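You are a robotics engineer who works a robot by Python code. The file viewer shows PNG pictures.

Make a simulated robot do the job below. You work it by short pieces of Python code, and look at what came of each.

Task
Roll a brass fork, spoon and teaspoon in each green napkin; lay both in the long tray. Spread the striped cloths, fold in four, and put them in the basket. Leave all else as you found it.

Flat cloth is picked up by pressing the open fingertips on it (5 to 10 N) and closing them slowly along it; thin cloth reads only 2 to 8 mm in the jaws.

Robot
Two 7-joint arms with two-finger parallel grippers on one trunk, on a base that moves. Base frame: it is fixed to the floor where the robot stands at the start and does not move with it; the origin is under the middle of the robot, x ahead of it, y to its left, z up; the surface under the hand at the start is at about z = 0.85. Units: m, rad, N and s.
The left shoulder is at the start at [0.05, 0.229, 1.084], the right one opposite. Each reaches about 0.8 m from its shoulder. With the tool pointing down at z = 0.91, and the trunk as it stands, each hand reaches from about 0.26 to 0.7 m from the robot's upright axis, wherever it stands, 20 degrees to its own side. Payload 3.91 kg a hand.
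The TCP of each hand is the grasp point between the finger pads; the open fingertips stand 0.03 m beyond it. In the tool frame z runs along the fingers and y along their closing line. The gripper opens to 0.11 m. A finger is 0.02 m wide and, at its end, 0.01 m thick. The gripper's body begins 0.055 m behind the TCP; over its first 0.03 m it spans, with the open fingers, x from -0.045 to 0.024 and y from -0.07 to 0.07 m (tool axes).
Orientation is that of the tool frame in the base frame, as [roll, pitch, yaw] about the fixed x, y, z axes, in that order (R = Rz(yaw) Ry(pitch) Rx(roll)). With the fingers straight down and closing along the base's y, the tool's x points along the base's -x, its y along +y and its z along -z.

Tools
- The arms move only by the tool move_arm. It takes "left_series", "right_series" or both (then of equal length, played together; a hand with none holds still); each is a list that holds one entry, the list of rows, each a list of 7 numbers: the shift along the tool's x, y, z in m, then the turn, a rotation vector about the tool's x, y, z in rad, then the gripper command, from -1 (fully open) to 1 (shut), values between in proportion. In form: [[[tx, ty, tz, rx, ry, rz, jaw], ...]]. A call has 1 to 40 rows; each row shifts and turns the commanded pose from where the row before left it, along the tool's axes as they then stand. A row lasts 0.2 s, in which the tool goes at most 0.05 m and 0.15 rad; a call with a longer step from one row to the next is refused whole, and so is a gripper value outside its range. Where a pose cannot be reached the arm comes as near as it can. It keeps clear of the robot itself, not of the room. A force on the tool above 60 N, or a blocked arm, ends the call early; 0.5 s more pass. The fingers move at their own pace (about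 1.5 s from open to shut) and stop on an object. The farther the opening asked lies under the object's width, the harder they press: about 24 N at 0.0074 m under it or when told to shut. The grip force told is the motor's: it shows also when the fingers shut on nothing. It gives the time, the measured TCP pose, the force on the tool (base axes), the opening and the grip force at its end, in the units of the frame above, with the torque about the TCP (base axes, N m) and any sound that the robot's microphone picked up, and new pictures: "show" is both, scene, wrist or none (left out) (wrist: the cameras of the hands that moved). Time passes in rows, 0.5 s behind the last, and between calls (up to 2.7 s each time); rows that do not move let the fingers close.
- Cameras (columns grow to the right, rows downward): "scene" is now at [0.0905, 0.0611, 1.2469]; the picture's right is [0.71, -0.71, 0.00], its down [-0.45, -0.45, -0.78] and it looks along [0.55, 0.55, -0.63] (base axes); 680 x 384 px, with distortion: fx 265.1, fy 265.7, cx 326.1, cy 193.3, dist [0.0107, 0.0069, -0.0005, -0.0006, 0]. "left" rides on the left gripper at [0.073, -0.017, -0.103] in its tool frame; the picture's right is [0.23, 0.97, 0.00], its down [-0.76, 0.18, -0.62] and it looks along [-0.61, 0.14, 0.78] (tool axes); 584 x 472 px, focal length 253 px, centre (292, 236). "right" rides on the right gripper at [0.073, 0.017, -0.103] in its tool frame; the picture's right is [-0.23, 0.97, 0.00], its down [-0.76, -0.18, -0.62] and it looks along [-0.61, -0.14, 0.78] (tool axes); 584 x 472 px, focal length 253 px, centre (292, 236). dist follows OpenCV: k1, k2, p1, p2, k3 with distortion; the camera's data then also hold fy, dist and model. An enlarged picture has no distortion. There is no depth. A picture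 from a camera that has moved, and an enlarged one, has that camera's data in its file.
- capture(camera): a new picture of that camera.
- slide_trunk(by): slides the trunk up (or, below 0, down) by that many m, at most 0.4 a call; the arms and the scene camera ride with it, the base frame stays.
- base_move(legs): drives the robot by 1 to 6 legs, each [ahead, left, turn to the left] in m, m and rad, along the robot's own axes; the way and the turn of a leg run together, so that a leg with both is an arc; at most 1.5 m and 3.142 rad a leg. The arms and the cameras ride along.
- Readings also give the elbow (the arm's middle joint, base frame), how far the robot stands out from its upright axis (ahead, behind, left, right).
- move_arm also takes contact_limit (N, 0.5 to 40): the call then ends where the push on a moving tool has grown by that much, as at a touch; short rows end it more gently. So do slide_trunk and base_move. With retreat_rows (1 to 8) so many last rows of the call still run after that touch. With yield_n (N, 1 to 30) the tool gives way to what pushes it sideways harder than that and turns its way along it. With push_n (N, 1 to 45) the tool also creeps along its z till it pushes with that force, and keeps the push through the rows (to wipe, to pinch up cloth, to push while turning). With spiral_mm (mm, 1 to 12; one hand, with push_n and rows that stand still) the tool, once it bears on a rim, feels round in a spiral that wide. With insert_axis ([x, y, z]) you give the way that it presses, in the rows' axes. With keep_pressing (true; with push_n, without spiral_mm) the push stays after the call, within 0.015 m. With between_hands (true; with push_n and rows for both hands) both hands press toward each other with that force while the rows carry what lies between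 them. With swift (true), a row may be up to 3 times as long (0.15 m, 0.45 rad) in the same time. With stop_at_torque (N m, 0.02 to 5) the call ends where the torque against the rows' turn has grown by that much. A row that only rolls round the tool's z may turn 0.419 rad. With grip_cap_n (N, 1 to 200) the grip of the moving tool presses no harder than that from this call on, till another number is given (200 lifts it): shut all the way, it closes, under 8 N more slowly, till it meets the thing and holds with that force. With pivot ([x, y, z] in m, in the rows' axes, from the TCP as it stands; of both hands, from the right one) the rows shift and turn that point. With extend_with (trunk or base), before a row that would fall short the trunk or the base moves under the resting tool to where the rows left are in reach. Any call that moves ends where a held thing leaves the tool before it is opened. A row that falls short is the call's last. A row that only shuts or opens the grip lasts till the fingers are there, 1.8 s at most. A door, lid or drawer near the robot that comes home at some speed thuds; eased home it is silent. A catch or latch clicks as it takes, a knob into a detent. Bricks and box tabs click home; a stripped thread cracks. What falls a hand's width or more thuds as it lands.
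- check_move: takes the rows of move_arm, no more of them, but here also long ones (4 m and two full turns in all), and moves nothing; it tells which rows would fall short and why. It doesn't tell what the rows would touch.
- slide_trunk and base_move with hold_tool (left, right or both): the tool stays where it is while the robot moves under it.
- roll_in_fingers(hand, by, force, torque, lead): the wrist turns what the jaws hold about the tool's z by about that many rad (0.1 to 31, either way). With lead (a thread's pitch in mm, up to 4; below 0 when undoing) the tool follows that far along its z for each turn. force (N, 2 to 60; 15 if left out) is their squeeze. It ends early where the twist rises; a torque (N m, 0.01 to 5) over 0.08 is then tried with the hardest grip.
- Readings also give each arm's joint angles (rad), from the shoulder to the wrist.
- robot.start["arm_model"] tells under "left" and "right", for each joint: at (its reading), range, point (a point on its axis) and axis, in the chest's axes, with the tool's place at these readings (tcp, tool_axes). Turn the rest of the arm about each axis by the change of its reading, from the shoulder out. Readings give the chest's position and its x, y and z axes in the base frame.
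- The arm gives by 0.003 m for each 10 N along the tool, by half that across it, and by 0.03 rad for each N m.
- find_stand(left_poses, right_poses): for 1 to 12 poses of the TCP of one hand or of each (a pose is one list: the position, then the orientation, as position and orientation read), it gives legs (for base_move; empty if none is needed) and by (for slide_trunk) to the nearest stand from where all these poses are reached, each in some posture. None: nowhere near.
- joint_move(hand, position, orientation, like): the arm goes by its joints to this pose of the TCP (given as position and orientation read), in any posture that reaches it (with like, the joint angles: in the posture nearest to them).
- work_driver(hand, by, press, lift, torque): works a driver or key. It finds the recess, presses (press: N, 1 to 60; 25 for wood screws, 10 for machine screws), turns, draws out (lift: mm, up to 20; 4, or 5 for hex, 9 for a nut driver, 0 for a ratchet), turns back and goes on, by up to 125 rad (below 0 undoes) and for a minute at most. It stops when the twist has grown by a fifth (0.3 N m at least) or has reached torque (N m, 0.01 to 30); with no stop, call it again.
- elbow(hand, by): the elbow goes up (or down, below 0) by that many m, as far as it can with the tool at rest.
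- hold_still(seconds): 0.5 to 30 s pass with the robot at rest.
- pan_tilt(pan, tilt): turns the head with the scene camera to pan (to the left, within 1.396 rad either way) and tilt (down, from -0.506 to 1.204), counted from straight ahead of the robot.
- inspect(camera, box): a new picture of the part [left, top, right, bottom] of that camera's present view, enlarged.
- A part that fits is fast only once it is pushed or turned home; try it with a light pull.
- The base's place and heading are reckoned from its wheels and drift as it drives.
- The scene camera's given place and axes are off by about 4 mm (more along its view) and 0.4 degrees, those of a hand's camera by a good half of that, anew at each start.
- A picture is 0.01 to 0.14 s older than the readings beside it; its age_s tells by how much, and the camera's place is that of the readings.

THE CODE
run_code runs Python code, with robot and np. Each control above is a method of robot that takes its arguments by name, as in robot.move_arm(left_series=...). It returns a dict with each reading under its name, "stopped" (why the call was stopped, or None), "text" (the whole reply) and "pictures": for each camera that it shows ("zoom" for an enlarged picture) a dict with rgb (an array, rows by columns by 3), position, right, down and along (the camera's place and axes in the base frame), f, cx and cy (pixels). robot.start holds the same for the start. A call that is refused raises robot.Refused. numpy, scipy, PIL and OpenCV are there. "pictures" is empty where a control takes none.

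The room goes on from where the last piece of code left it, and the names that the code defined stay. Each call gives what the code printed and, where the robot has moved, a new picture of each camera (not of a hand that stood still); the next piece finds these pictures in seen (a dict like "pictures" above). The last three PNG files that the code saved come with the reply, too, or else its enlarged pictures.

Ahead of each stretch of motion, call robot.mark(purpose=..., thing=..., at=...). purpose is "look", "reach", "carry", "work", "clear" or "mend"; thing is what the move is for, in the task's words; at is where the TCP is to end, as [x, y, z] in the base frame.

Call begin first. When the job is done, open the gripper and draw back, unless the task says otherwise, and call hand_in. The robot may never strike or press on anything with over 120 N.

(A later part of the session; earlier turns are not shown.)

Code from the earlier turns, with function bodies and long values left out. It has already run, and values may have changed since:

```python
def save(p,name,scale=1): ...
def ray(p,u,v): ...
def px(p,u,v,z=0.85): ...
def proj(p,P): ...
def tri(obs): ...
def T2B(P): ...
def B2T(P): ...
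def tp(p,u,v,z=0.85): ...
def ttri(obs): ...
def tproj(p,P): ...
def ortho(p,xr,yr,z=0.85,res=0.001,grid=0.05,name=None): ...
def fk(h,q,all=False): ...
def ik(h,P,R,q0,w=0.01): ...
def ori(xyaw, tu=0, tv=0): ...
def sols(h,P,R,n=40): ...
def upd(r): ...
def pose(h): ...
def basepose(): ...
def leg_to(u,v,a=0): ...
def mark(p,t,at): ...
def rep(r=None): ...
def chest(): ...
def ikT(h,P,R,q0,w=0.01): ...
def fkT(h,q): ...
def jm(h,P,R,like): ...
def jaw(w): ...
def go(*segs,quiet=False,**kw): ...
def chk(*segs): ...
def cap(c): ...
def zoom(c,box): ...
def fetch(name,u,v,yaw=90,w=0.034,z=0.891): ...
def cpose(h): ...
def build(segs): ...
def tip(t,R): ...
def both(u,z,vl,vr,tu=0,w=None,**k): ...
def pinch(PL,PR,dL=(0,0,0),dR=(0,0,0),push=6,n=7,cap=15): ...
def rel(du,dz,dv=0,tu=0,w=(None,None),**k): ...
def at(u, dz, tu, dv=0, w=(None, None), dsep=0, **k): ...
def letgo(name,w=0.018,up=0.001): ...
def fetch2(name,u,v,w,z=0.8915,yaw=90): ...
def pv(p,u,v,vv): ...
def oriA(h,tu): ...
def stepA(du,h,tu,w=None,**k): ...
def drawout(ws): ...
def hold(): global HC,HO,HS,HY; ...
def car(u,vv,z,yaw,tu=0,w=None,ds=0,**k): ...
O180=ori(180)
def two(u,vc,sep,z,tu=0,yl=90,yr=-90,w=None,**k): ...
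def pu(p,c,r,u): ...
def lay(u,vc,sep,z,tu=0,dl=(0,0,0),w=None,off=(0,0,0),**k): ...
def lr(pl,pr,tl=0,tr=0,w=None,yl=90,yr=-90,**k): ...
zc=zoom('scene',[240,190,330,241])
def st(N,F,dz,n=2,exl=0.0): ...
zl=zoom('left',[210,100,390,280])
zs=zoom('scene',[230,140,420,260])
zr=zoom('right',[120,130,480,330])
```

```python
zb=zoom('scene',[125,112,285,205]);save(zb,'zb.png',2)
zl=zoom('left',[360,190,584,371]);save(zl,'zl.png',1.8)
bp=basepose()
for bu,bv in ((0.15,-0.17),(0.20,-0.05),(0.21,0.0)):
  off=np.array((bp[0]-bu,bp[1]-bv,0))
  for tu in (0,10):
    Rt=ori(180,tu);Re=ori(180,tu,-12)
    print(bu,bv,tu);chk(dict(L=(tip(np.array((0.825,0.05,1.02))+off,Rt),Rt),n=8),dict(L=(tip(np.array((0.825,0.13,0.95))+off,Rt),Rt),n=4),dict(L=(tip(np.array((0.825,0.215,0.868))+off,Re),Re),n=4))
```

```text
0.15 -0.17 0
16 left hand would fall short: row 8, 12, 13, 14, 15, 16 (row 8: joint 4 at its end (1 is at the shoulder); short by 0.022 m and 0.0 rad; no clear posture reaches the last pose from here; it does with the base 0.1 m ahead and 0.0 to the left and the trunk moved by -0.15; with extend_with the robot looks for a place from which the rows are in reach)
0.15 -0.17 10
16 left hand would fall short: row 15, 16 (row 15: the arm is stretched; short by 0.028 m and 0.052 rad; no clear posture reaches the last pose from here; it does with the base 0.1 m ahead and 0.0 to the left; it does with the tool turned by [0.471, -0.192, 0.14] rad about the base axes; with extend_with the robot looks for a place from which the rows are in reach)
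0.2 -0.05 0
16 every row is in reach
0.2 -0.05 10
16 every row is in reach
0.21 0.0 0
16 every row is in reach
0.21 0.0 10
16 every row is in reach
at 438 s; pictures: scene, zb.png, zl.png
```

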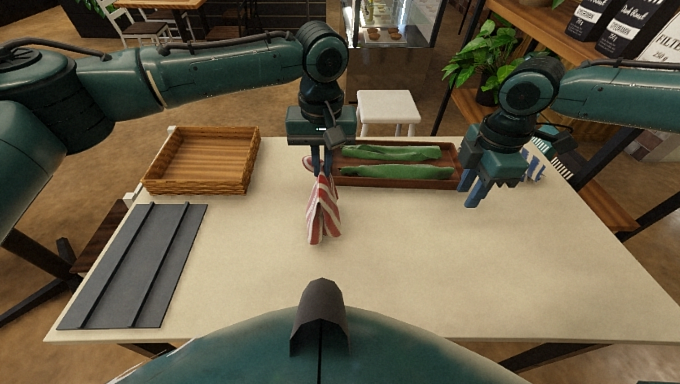

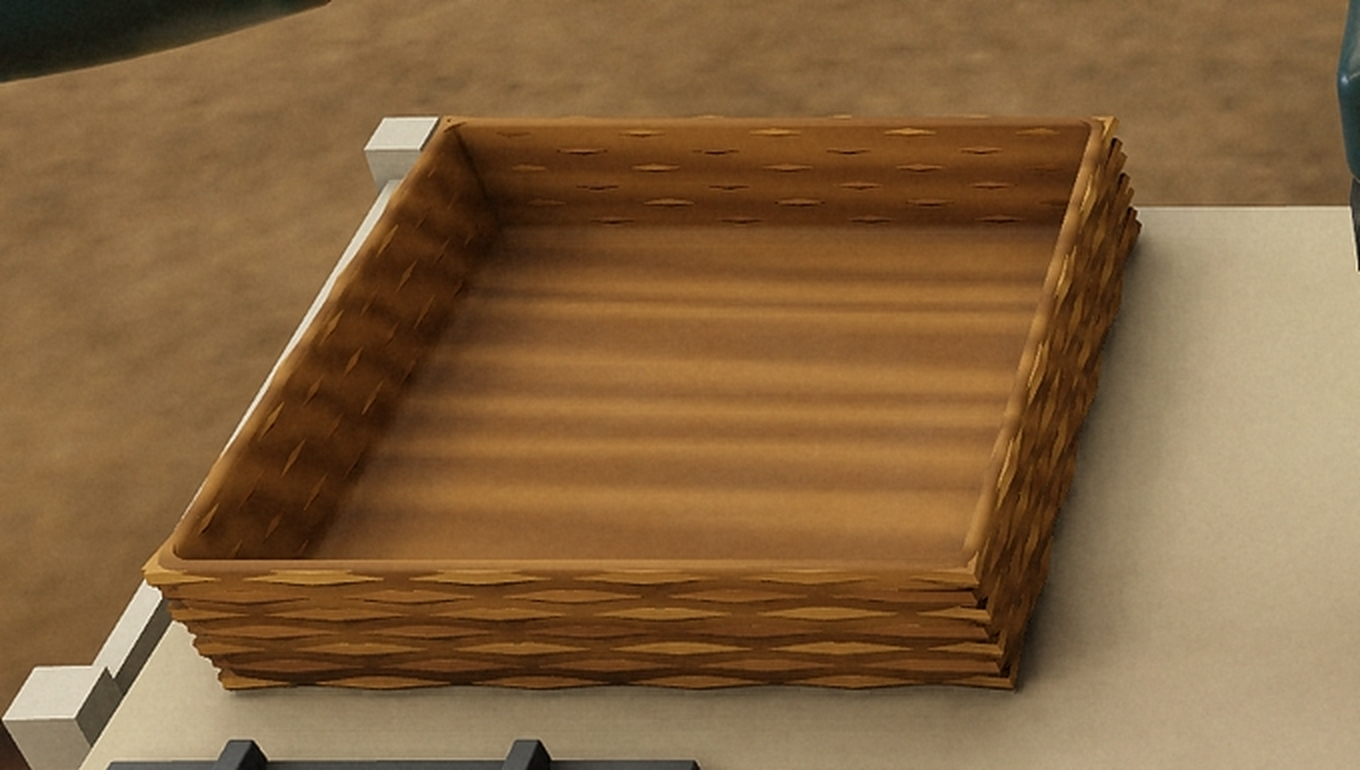

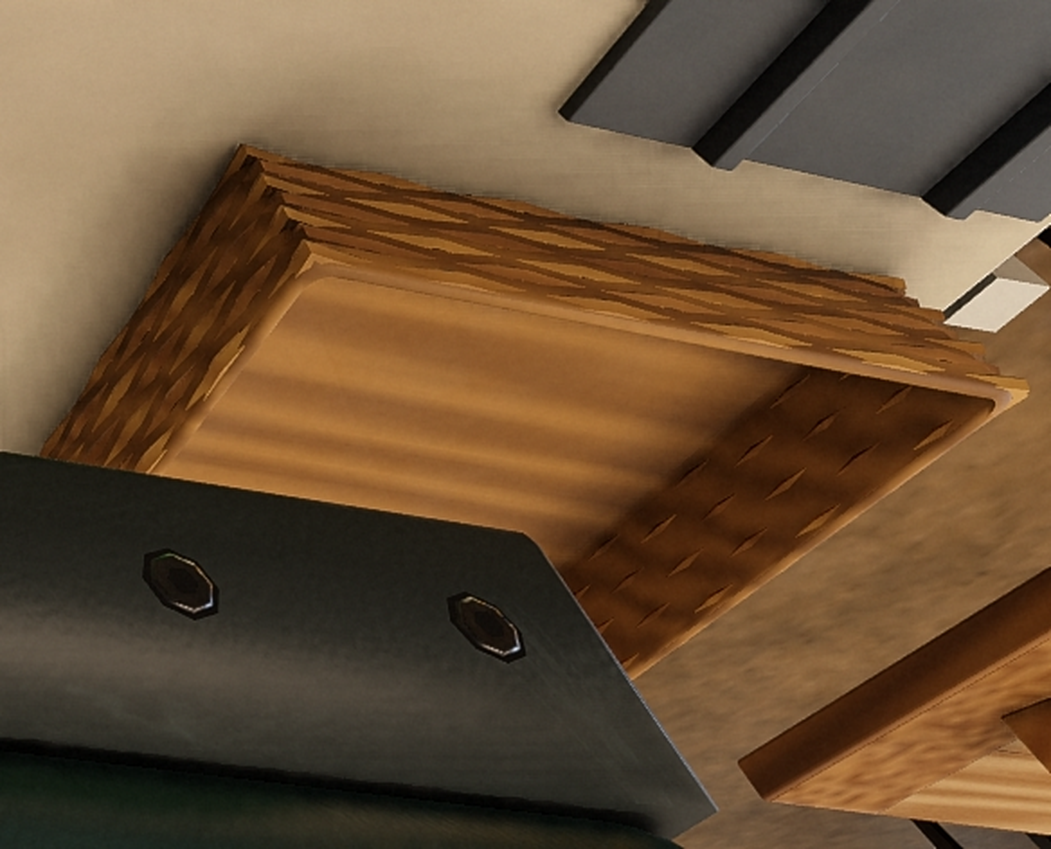

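```python
print('NR rim',ttri([(zb,968/2,560/2),(zl,312/1.8,275/1.8)]))
print('NL rim',ttri([(zb,170/2,556/2),(zl,1000/1.8,402/1.8)]))
for nm,(c,r_) in dict(NR=(965,556),NL=(176,552),FR=(1088,124),FL=(452,125)).items(): print(nm,tp(zb,c/2,r_/2,0.905))
for nm,(c,r_) in dict(FLf=(503,226),FRf=(1055,226),Lf=(315,555)).items(): print(nm,tp(zb,c/2,r_/2,0.856))
print('chair',ttri([(zb,108/2,668/2),(zl,997/1.8,331/1.8)]))
s=cap('scene');l=cap('left')
print('near spine end',ttri([(zs,511/1.6,317/1.6),(l,350,37)]))
```

```text
NR rim (array([0.7364, 0.048 , 0.8921]), [array([1.1, 2.5]), array([1.1, 3.1])])
NL rim (array([0.7386, 0.2947, 0.8905]), [array([1.3, 3.9]), array([1.3, 4.5])])
NR [0.7274 0.0446 0.905 ]
NL [0.7292 0.2821 0.905 ]
FR [0.9521 0.0478 0.905 ]
FL [0.9517 0.2818 0.905 ]
FLf [0.9566 0.2842 0.856 ]
FRf [0.9564 0.0711 0.856 ]
Lf [0.777  0.2826 0.856 ]
chair (array([0.7366, 0.3376, 0.8458]), [array([-0.4, -1. ]), array([-0.4, -0.9])])
near spine end (array([ 0.5512, -0.158 ,  1.0261]), [array([2.8, 0.7]), array([3.5, 1.9])])
at 438 s; pictures: none, as the robot has not moved
```

```python
mark('carry','red striped cloth',(0.838,0.22,0.897))
r=upd(robot.base_move(legs=[leg_to(0.205,-0.05)]));print(basepose(),r['stopped'],pose('left')[0])
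R0=ori(180,3);R1=ori(180,3,-5);R2=ori(180,3,-10)
segs=[dict(L=(tip((0.80,-0.025,1.012),R0),R0),n=5),dict(L=(tip((0.836,0.02,1.003),R0),R0),n=3),dict(L=(tip((0.838,0.09,0.975),R1),R1),n=4),dict(L=(tip((0.838,0.16,0.925),R2),R2),n=5),dict(L=(tip((0.838,0.205,0.888),R2),R2),n=4),dict(L=(tip((0.838,0.222,0.874),R2),R2),n=3)]
r=chk(*segs)
if 'every row' in r['text']:
    go(*segs)
    s=cap('scene');c=tproj(s,(0.845,0.167,0.87));zb=zoom('scene',[int(c[0]-80),int(c[1]-45),int(c[0]+80),int(c[1]+45)]);save(zb,'zb.png',1.6)
```

```text
[ 0.2011 -0.0466 -0.0021] None [ 0.681  -0.0454  1.0445]
24 every row is in reach
left [0.8365 0.2277 0.9039] xyaw -179 z [ 0.05 -0.18 -0.98] w 0.0078 g 22.6 F [-0.2 -0.5 -0.1] q [ 1.32  0.43 -1.48  0.6   1.63 -1.3   0.14]
right [ 0.6528 -0.3197  1.0201] xyaw -90 z [ 0. -0. -1.] w 0.03 g 0.1 F [-0.  -0.4 -0.8] q [ 1.78  0.99 -1.87  1.84  1.64 -1.42 -0.74]
  > left joints allow a turn about the tool's z of: [3.142, -2.793]
at 445 s; pictures: scene, right, left, zb.png
```

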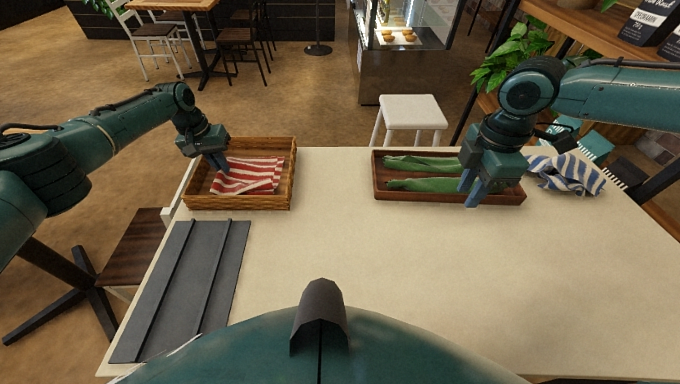

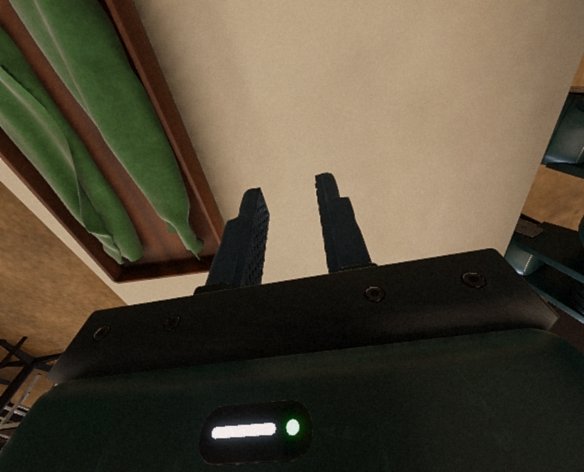

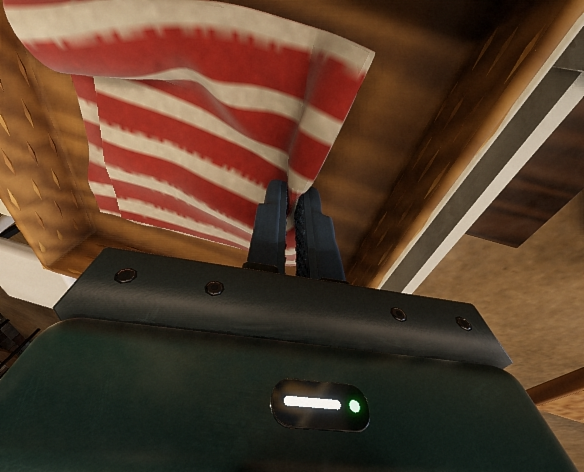

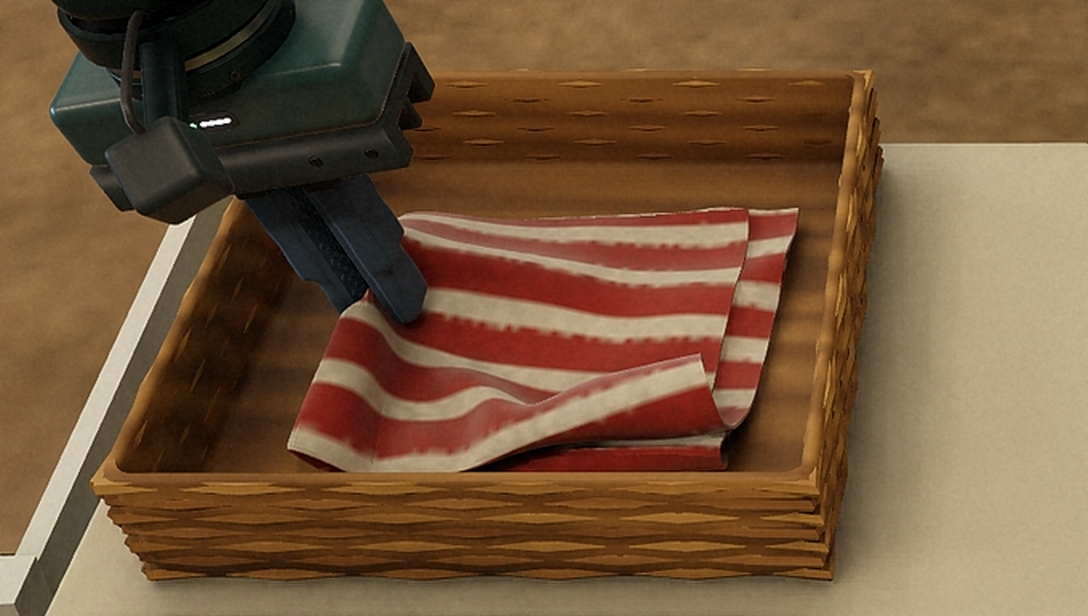

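```python
mark('clear','red striped cloth',(0.82,0.22,0.97))
go(dict(L=(tip((0.838,0.225,0.866),R2),R2),n=2),dict(L=(tip((0.838,0.233,0.866),R2),R2,0.03),n=4,ramp=True),dict(L=(tip((0.834,0.238,0.90),R1),R1,0.03),n=3),dict(L=(tip((0.81,0.21,0.945),R0),R0,0.03),n=3))
zb=zoom('scene',[165,125,325,215]);save(zb,'zb.png',1.6)
l=cap('left');o=ortho(l,(0.70,0.98),(0.02,0.32),z=0.86,res=0.0004,name='ol.png')
```

```text
left [0.808  0.2104 0.9746] xyaw -180 z [ 0.06  0.   -1.  ] w 0.0303 g 0.0 F [-0.3 -0.1 -0.3] q [ 1.47  0.56 -1.59  1.04  1.5  -1.42  0.48]
right [ 0.6528 -0.3198  1.02  ] xyaw -90 z [ 0. -0. -1.] w 0.03 g 0.1 F [-0.1 -0.3 -0.4] q [ 1.78  0.98 -1.87  1.84  1.64 -1.42 -0.74]
  > left joints allow a turn about the tool's z of: [3.491, -2.443]
at 448 s; pictures: scene, left, zb.png, ol.png
```

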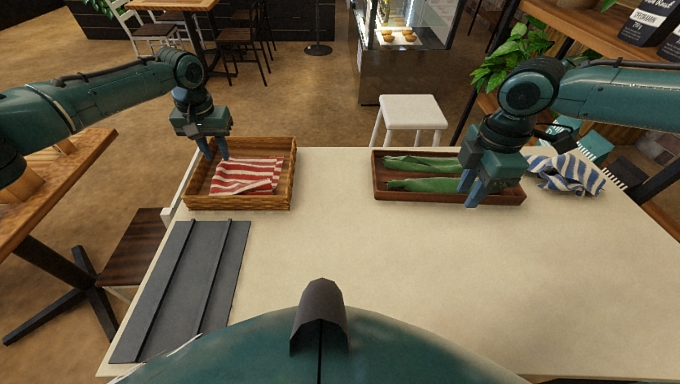

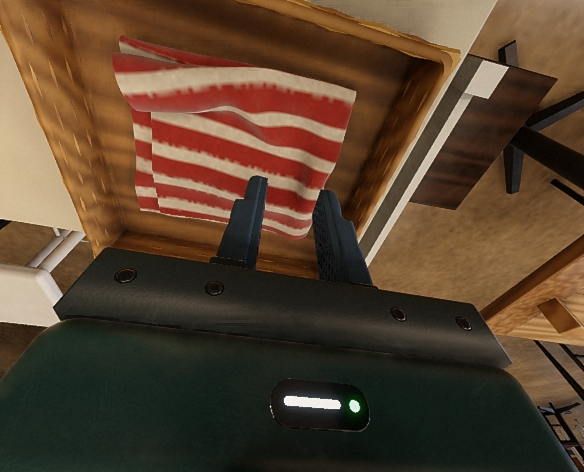

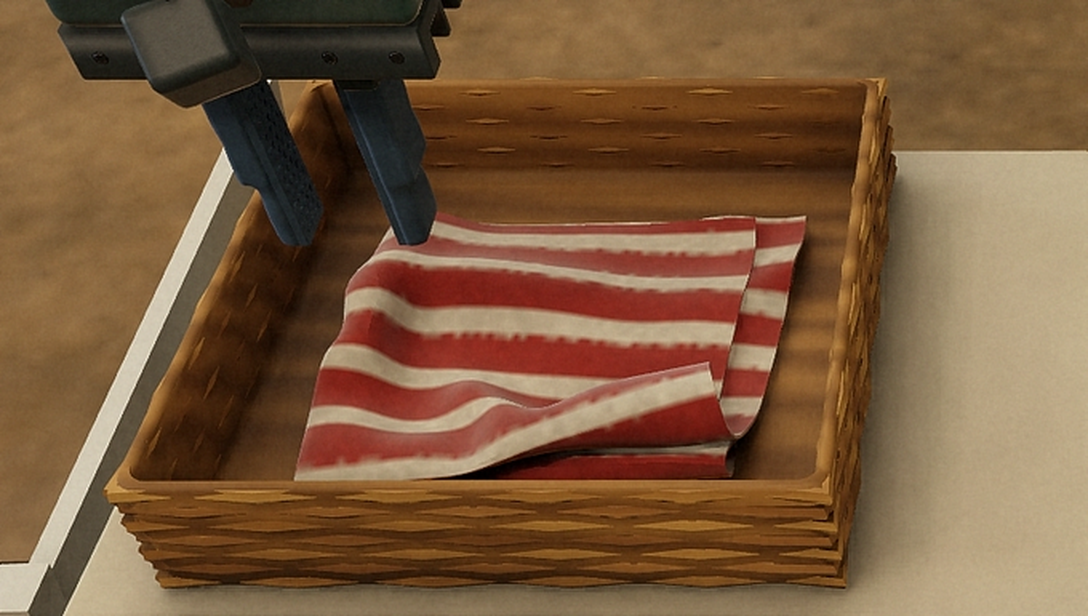

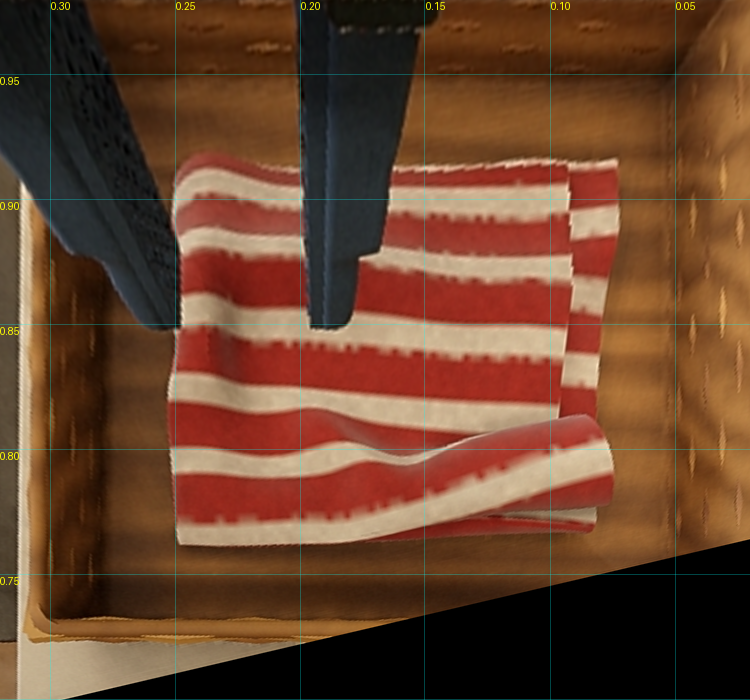

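```python
mark('work','red striped cloth',(0.78,0.115,0.90))
go(dict(L=(tip((0.826,0.125,0.915),R0),R0,0.028),n=4),dict(L=(tip((0.826,0.114,0.871),R0),R0,0.028),n=3),dict(L=(tip((0.80,0.114,0.873),R0),R0),n=3),dict(L=(tip((0.778,0.114,0.868),R0),R0),n=3),quiet=True)
mark('clear','red striped cloth',(0.76,0.12,0.98))
go(dict(L=(tip((0.778,0.116,0.91),R0),R0),n=2),dict(L=(tip((0.77,0.125,0.955),R0),R0),n=2))
zb=zoom('scene',[165,125,325,215]);save(zb,'zb.png',1.6)
l=cap('left');o=ortho(l,(0.70,0.98),(0.02,0.32),z=0.86,res=0.0004,name='ol.png')
```

```text
left [0.7686 0.1253 0.9848] xyaw 180 z [ 0.05 -0.   -1.  ] w 0.0274 g 0.1 F [-0.2 -0.  -0.1] q [ 1.49  0.53 -1.59  1.29  1.48 -1.45  0.77]
right [ 0.6528 -0.3198  1.0201] xyaw -90 z [ 0. -0. -1.] w 0.03 g 0.0 F [-0.  -0.1 -0.4] q [ 1.78  0.98 -1.87  1.84  1.64 -1.42 -0.74]
  > left joints allow a turn about the tool's z of: [3.665, -2.269]
at 453 s; pictures: scene, left, zb.png, ol.png
```

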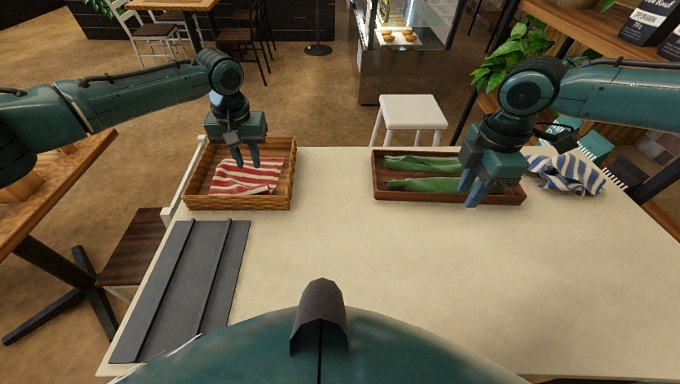

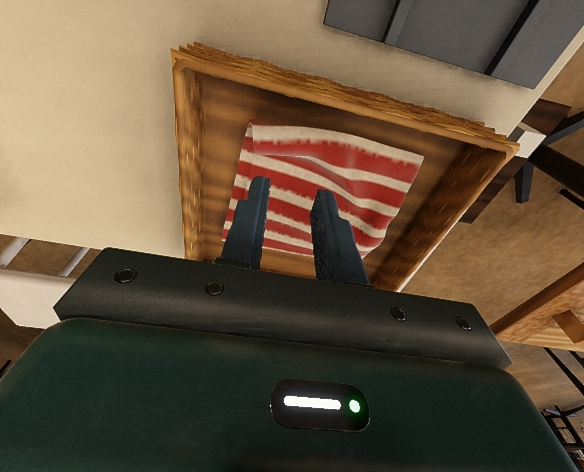

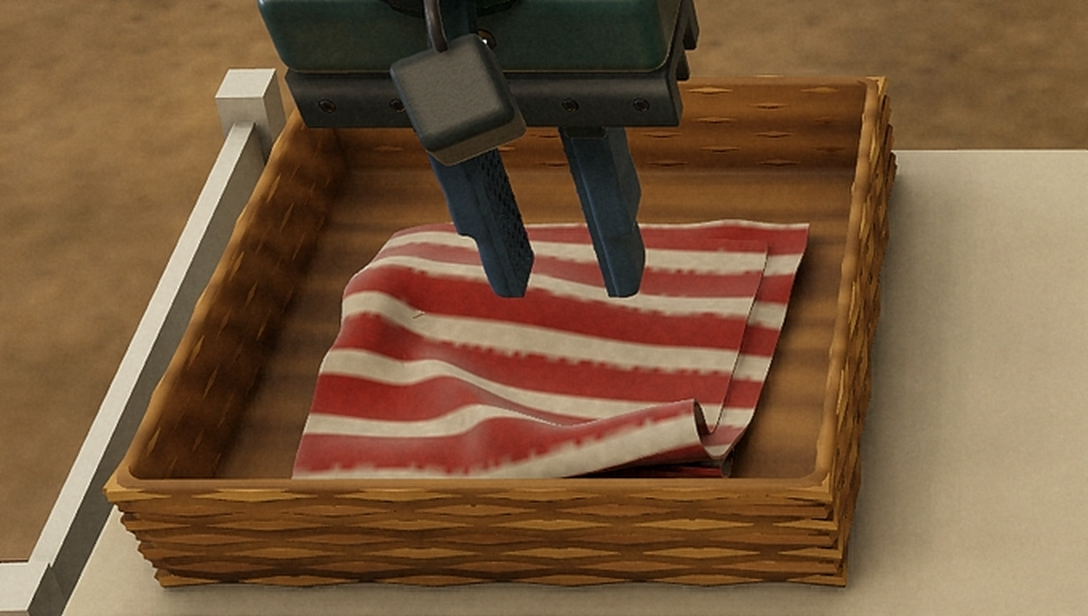

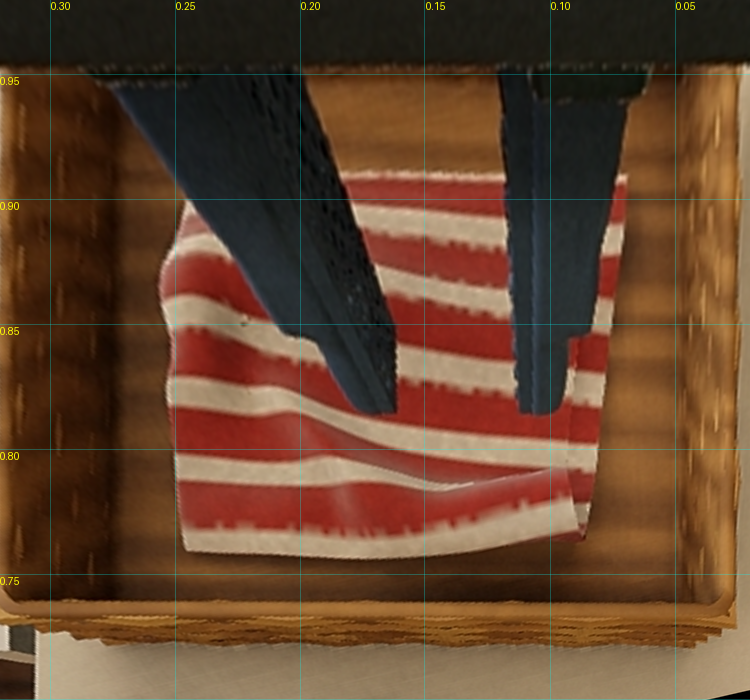

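```python
sA=cap('scene');save(sA,'sA.png',2)
zA=zoom('scene',[515,140,625,205]);save(zA,'zA.png',2)
```

```text
at 453 s; pictures: sA.png, zA.png
```

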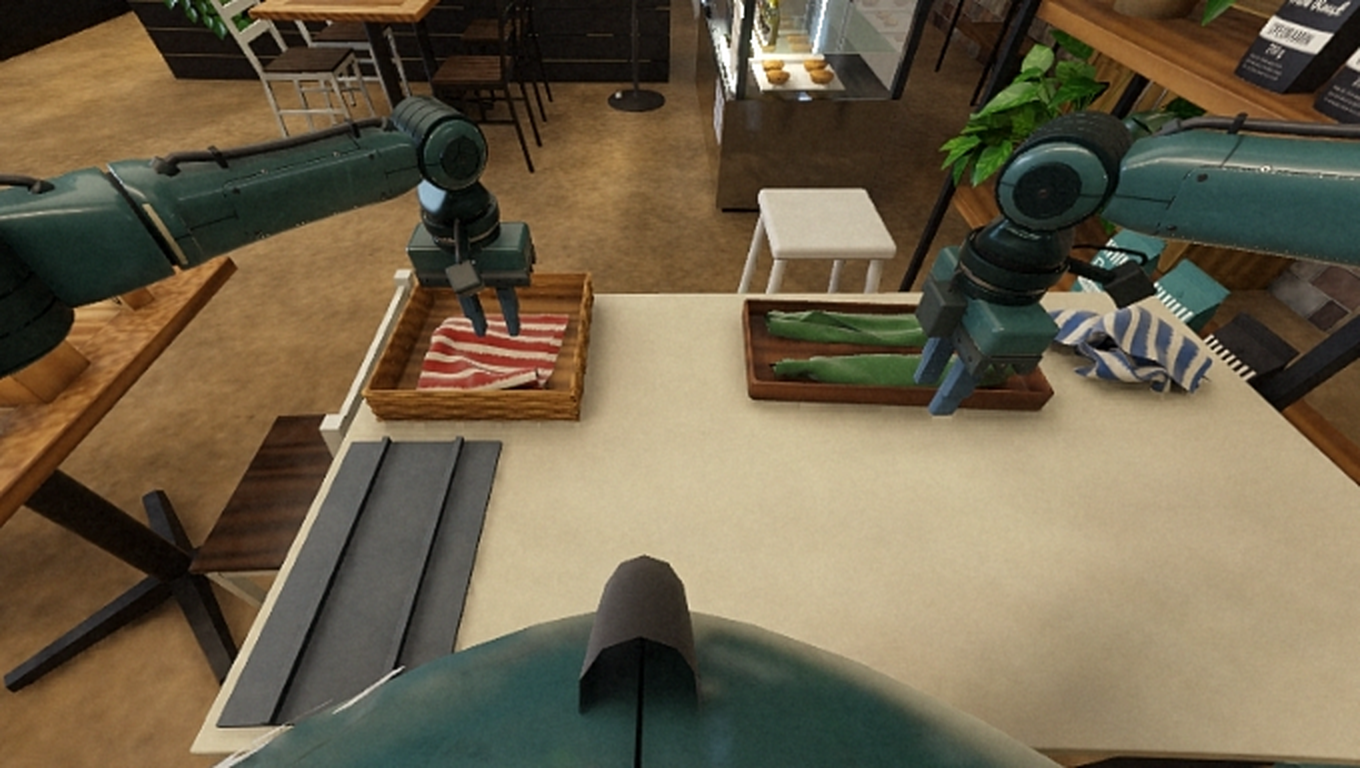

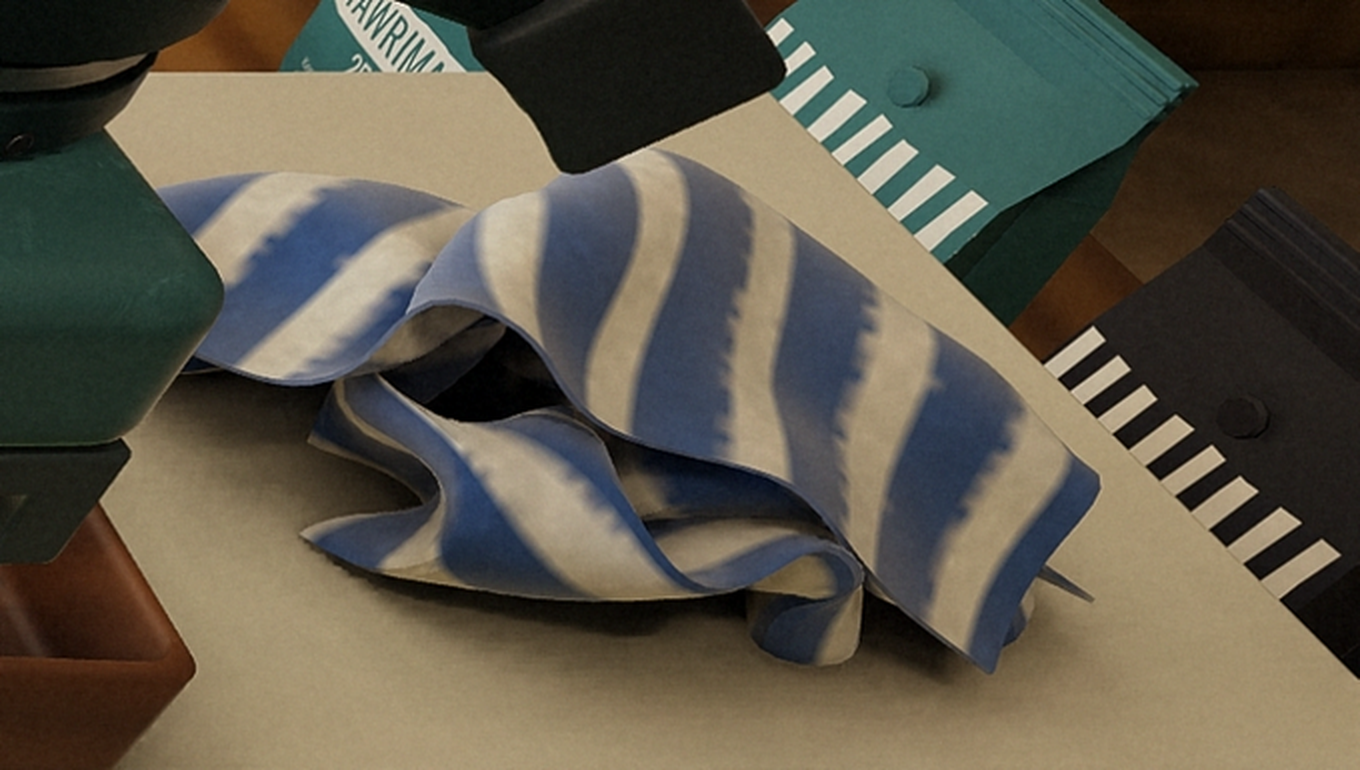

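```python
mark('reach','blue striped cloth',(0.78,-0.77,0.90))
r=upd(robot.base_move(legs=[leg_to(0.205,-0.52)]));print(basepose(),r['stopped'],pose('left')[0],pose('right')[0])
sB=cap('scene');c=tproj(sB,(0.86,-0.68,0.875));print(c)
zB=zoom('scene',[int(c[0]-65),int(c[1]-37),int(c[0]+65),int(c[1]+37)]);save(zB,'zB.png',2)
```

```text
[ 0.2075 -0.5212  0.0039] None [ 0.7738 -0.3501  0.9853] [ 0.6574 -0.7945  1.0202]
[382.5912 167.4787]
at 457 s; pictures: scene, right, left, zB.png
```

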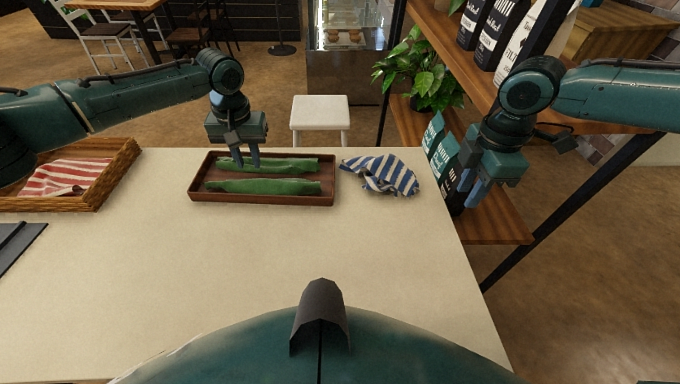

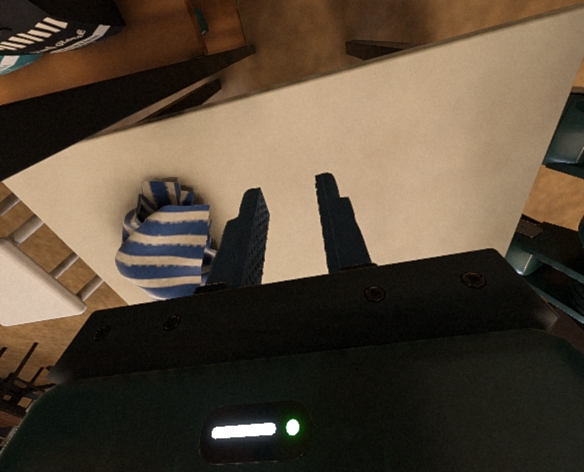

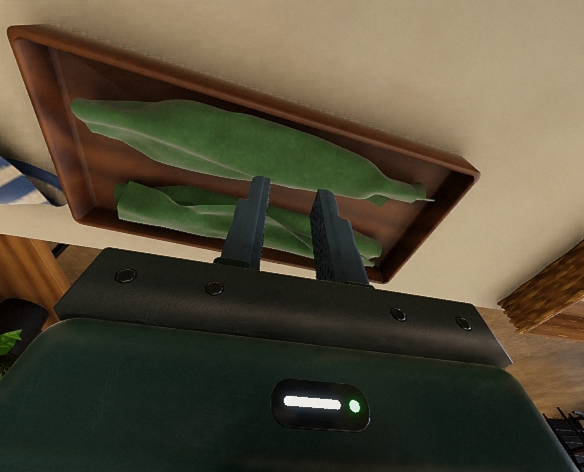

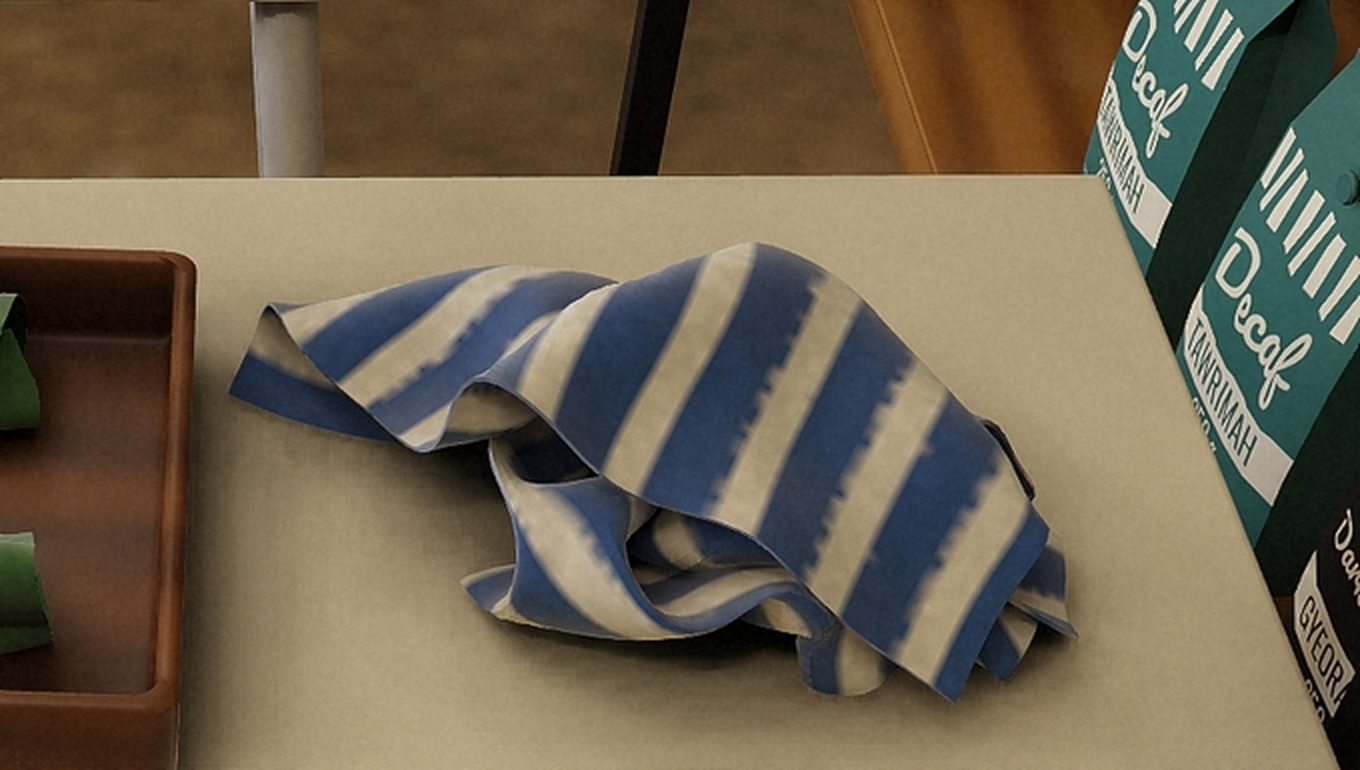

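```python
zr=zoom('right',[100,160,260,305]);save(zr,'zr.png',1.7)
zl=zoom('left',[0,130,110,230]);save(zl,'zl.png',1.4)
zB2=zoom('scene',[330,148,385,182]);save(zB2,'zB2.png',1.6)
```

```text
at 457 s; pictures: zr.png, zl.png, zB2.png
```

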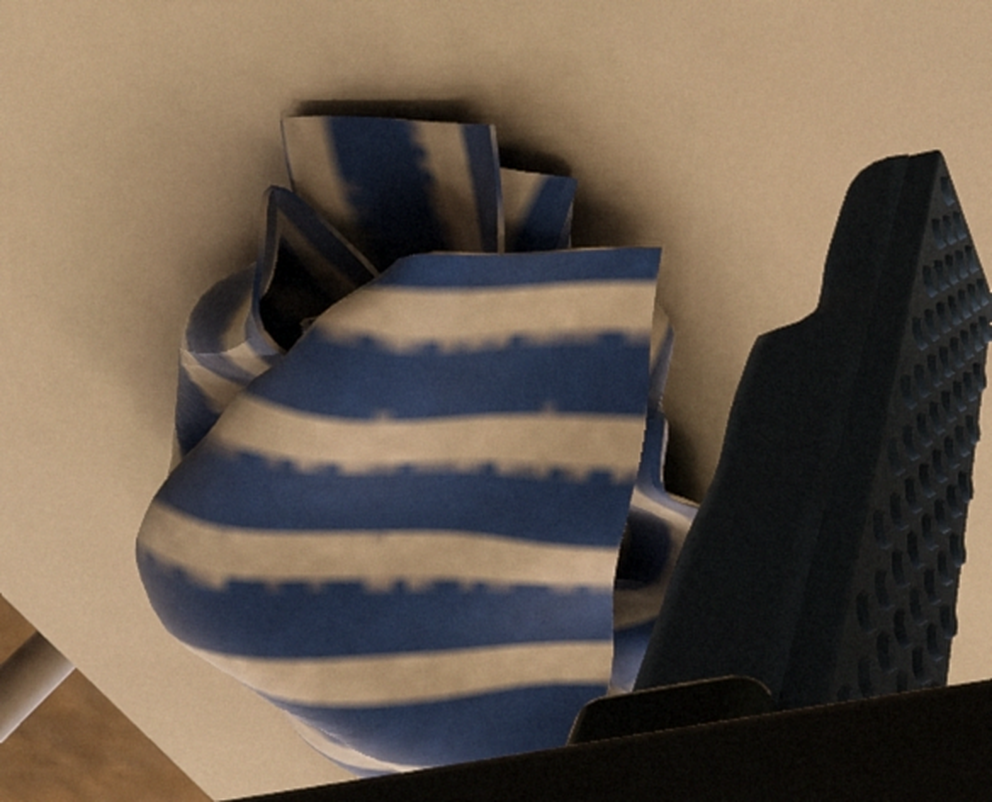

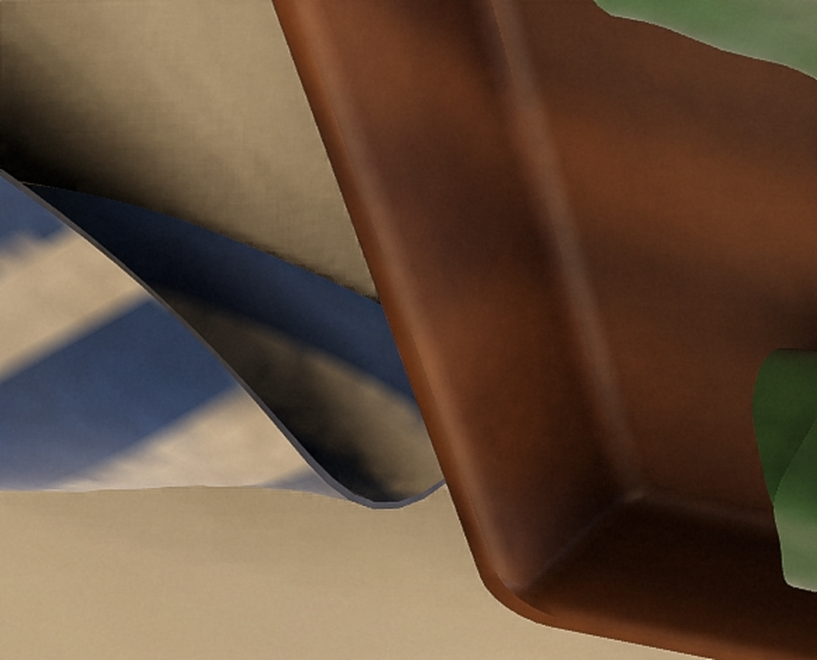

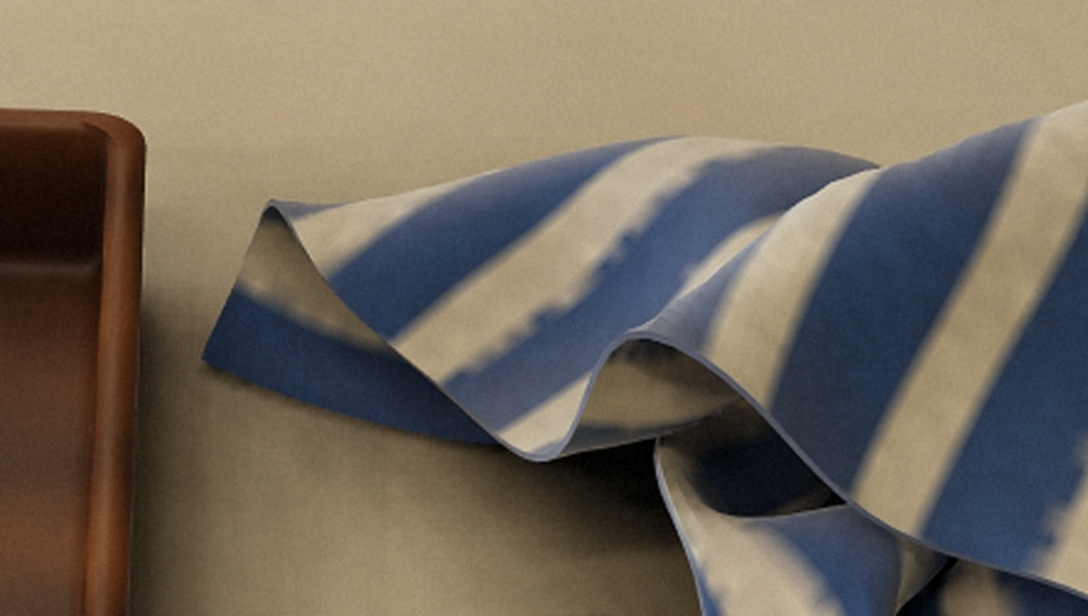

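```python
print('B1',ttri([(zr,661/1.7,248/1.7),(zB,955/2,701/2),(zA,992/2,673/2)]))
print('B1 stripe hem end',ttri([(zr,405/1.7,255/1.7),(zB,1049/2,532/2),(zA,1100/2,483/2)]))
print('hem W1',ttri([(zr,653/1.7,305/1.7),(zB,912/2,672/2),(zA,945/2,637/2)]))
print('hem W2',ttri([(zr,642/1.7,445/1.7),(zB,822/2,602/2),(zA,863/2,560/2)]))
print('hem W3',ttri([(zr,616/1.7,566/1.7),(zB,735/2,528/2),(zA,757/2,470/2)]))
print('under flap',ttri([(zr,494/1.7,126/1.7),(zB,1077/2,637/2),(zA,1095/2,601/2)]))
print('under 2',ttri([(zr,574/1.7,180/1.7),(zB,1005/2,679/2)]))
print('B2 apex',ttri([(zl,392/1.4,505/1.4),(zB2,272/1.6,203/1.6),(zc,0,0)][:2]))
print('B2 hem',ttri([(zl,245/1.4,385/1.4),(zB2,326/1.6,278/1.6)]),ttri([(zl,155/1.4,297/1.4),(zB2,392/1.6,342/1.6)]))
print('B2',tp(zB2,203/1.6,359/1.6,0.852),tp(zB2,500/1.6,445/1.6,0.852),tp(zl,382/1.4,303/1.4,0.852))
print('B3?',ttri([(zB,461/2,582/2),(zA,301/2,536/2)]),'top',ttri([(zB,755/2,243/2),(zA,655/2,150/2)]))
print('tray rim right',tp(zB,195/2,262/2,0.88),tp(zB,178/2,700/2,0.88))
print('table corner',tp(zB,1100/2,175/2,0.85))
```

```text
B1 (array([ 0.767 , -0.7348,  0.8595]), [array([ 14.9, -10.8]), array([-0.8, -4.9]), array([-4.4, -9.5])])
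B1 stripe hem end (array([ 0.7994, -0.7592,  0.8872]), [array([ 24.1, -14.8]), array([ 0.7, -6.6]), array([ -4.5, -12.8])])
hem W1 (array([ 0.7723, -0.7243,  0.8648]), [array([ 14.7, -10.5]), array([-0.4, -5.5]), array([-4.2, -8.7])])
hem W2 (array([ 0.7805, -0.7003,  0.8815]), [array([ 16.5, -12.3]), array([-0.5, -5.8]), array([ -3.5, -10.7])])
hem W3 (array([ 0.7939, -0.6783,  0.8943]), [array([ 15.1, -12.9]), array([-1.7, -6.7]), array([-0.6, -9.1])])
under flap (array([ 0.7871, -0.7697,  0.8609]), [array([ 16.8, -10.7]), array([ 0. , -4.8]), array([-4.6, -9.6])])
under 2 (array([ 0.7837, -0.7512,  0.8526]), [array([10.2, -9.4]), array([-3.4, -9.5])])
B2 apex (array([ 0.8967, -0.5708,  0.8715]), [array([-3.2,  6.3]), array([-1.1,  5.9])])
B2 hem (array([ 0.8723, -0.5777,  0.8776]), [array([-3.3,  6. ]), array([-1.2,  5.4])]) (array([ 0.862 , -0.5875,  0.8741]), [array([-3. ,  5.1]), array([-1.2,  4.6])])
B2 [ 0.884  -0.5604  0.852 ] [ 0.8641 -0.6061  0.852 ] [ 0.8711 -0.5752  0.852 ]
B3? (array([ 0.814 , -0.6186,  0.8484]), [array([-0. ,  1.5]), array([ 0.1, -1.7])]) top (array([ 0.8748, -0.694 ,  0.9115]), [array([-0.1,  1.6]), array([ 0.3, -1.8])])
tray rim right [ 0.9065 -0.5507  0.88  ] [ 0.7467 -0.5426  0.88  ]
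table corner [ 0.9824 -0.8261  0.85  ]
at 457 s; pictures: none, as the robot has not moved
```

```python
mark('reach','blue striped cloth',(0.778,-0.732,0.895))
Rr=ori(-162,4);Rw=ori(90,0,-40)
segs=[dict(L=((0.68,-0.33,1.01),ori(135,0,-10),0.05),R=((0.71,-0.765,0.99),ori(-125,2),0.042),n=6),dict(L=((0.57,-0.31,1.0),Rw,0.05),R=((0.768,-0.735,0.945),Rr,0.042),n=7)]
r=chk(*segs)
if 'every row' in r['text']:
    go(*segs)
    r=cap('right');c=tproj(r,(0.785,-0.73,0.87));print(c)
    zr2=zoom('right',[int(c[0]-100),int(c[1]-80),int(c[0]+100),int(c[1]+82)]);save(zr2,'zr2.png',1.8)
```

```text
13 every row is in reach
left [ 0.5698 -0.3088  1.0001] xyaw 90 z [ 0.01 -0.64 -0.76] w 0.0503 g 0.0 F [-0.4 -0.8  0. ] q [ 1.17  1.35 -1.4   2.1   1.97 -0.98 -1.03]
right [ 0.7679 -0.7339  0.9455] xyaw -162 z [ 0.07 -0.   -1.  ] w 0.0418 g 0.2 F [-0.2 -0.5 -0.3] q [ 1.59  0.59 -1.89  1.33  1.61 -1.22  0.43]
  > left joints allow a turn about the tool's z of: [1.92, -4.014]
  > right joints allow a turn about the tool's z of: [2.618, -3.316]
[295.3027 179.0932]
at 460 s; pictures: scene, right, left, zr2.png
```

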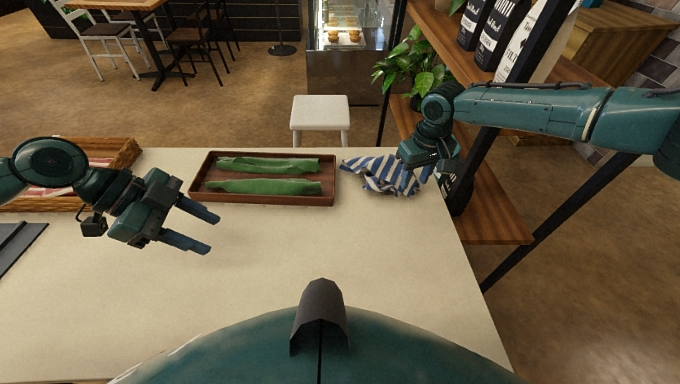

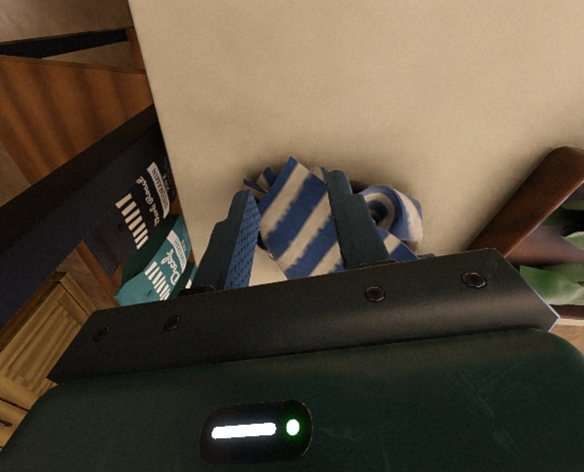

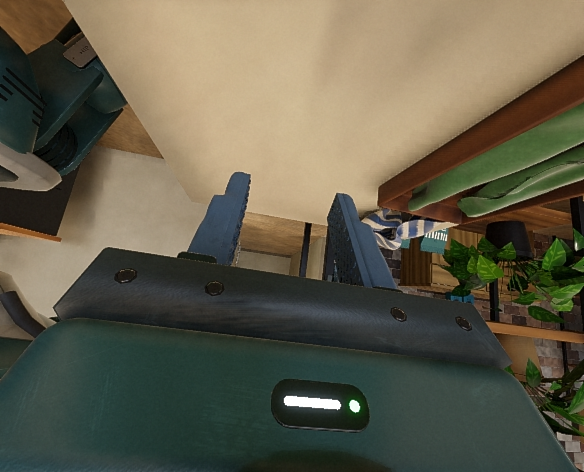

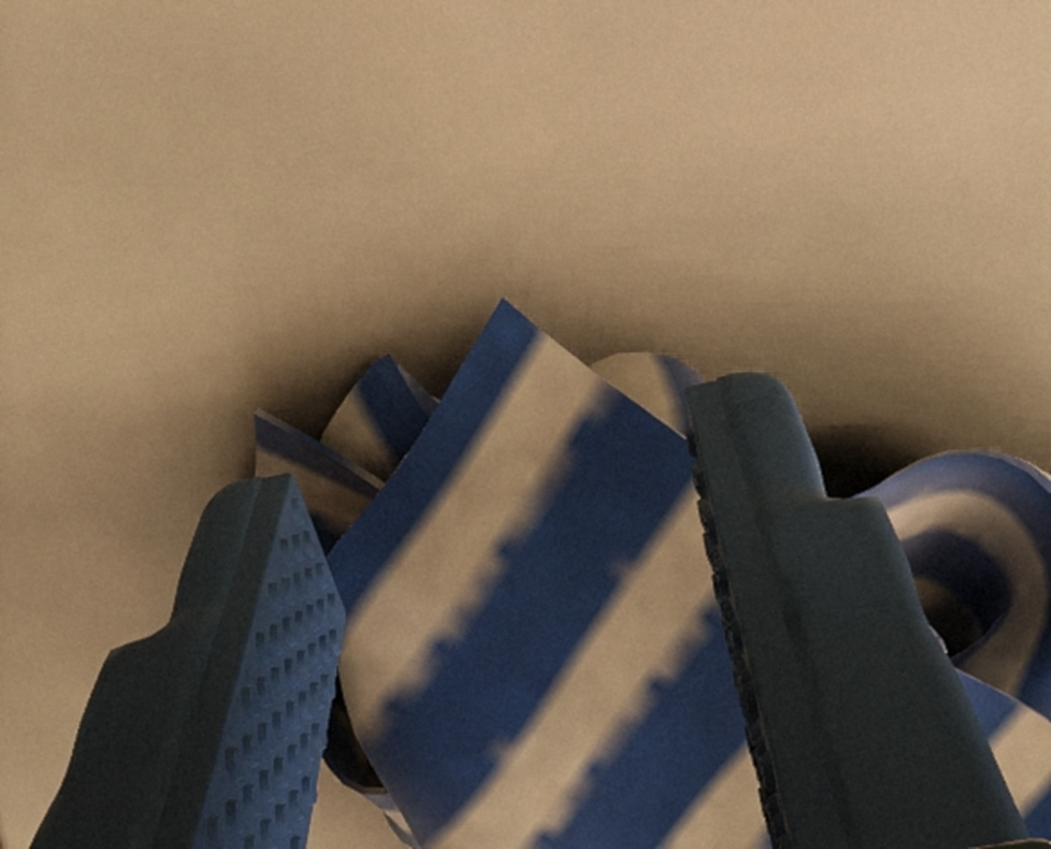

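```python
print('B1',ttri([(zr,661/1.7,248/1.7),(zr2,503/1.8,298/1.8)]))
print('W1 start',ttri([(zr,657/1.7,281/1.7),(zr2,541/1.8,331/1.8)]))
print('W2 start',ttri([(zr,646/1.7,416/1.7),(zr2,697/1.8,440/1.8)]))
print('under2',ttri([(zr,574/1.7,180/1.7),(zr2,387/1.8,355/1.8)]))
print('under flap',ttri([(zr,494/1.7,126/1.7),(zr2,256/1.8,410/1.8)]))
print('loop',ttri([(zr,665/1.7,315/1.7),(zr2,650/1.8,353/1.8)]),tp(zr2,650/1.8,353/1.8,0.856),tp(zr2,595/1.8,363/1.8,0.856))
print('stripe hem',[tp(zr2,c/1.8,r_/1.8,z_) for c,r_,z_ in((440,400,0.87),(380,490,0.878))])
```

```text
B1 (array([ 0.7699, -0.735 ,  0.8656]), [array([ 3.3, -1.1]), array([-0.7,  5.1])])
W1 start (array([ 0.7726, -0.7293,  0.8691]), [array([ 3. , -1.1]), array([-0.6,  4.7])])
W2 start (array([ 0.7791, -0.7077,  0.8865]), [array([ 5.8, -2.7]), array([-1.2,  9.4])])
under2 (array([ 0.7838, -0.7516,  0.8592]), [array([ 4. , -1.5]), array([-0.5,  5.7])])
under flap (array([ 0.7893, -0.7702,  0.868 ]), [array([ 3.2, -1.3]), array([-0.2,  4.3])])
loop (array([ 0.7835, -0.711 ,  0.852 ]), [array([ 3.4, -1.3]), array([-0.8,  5.1])]) [ 0.7799 -0.7116  0.856 ] [ 0.7823 -0.7198  0.856 ]
stripe hem [array([ 0.7828, -0.743 ,  0.87  ]), array([ 0.7938, -0.7509,  0.878 ])]
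at 460 s; pictures: none, as the robot has not moved
```

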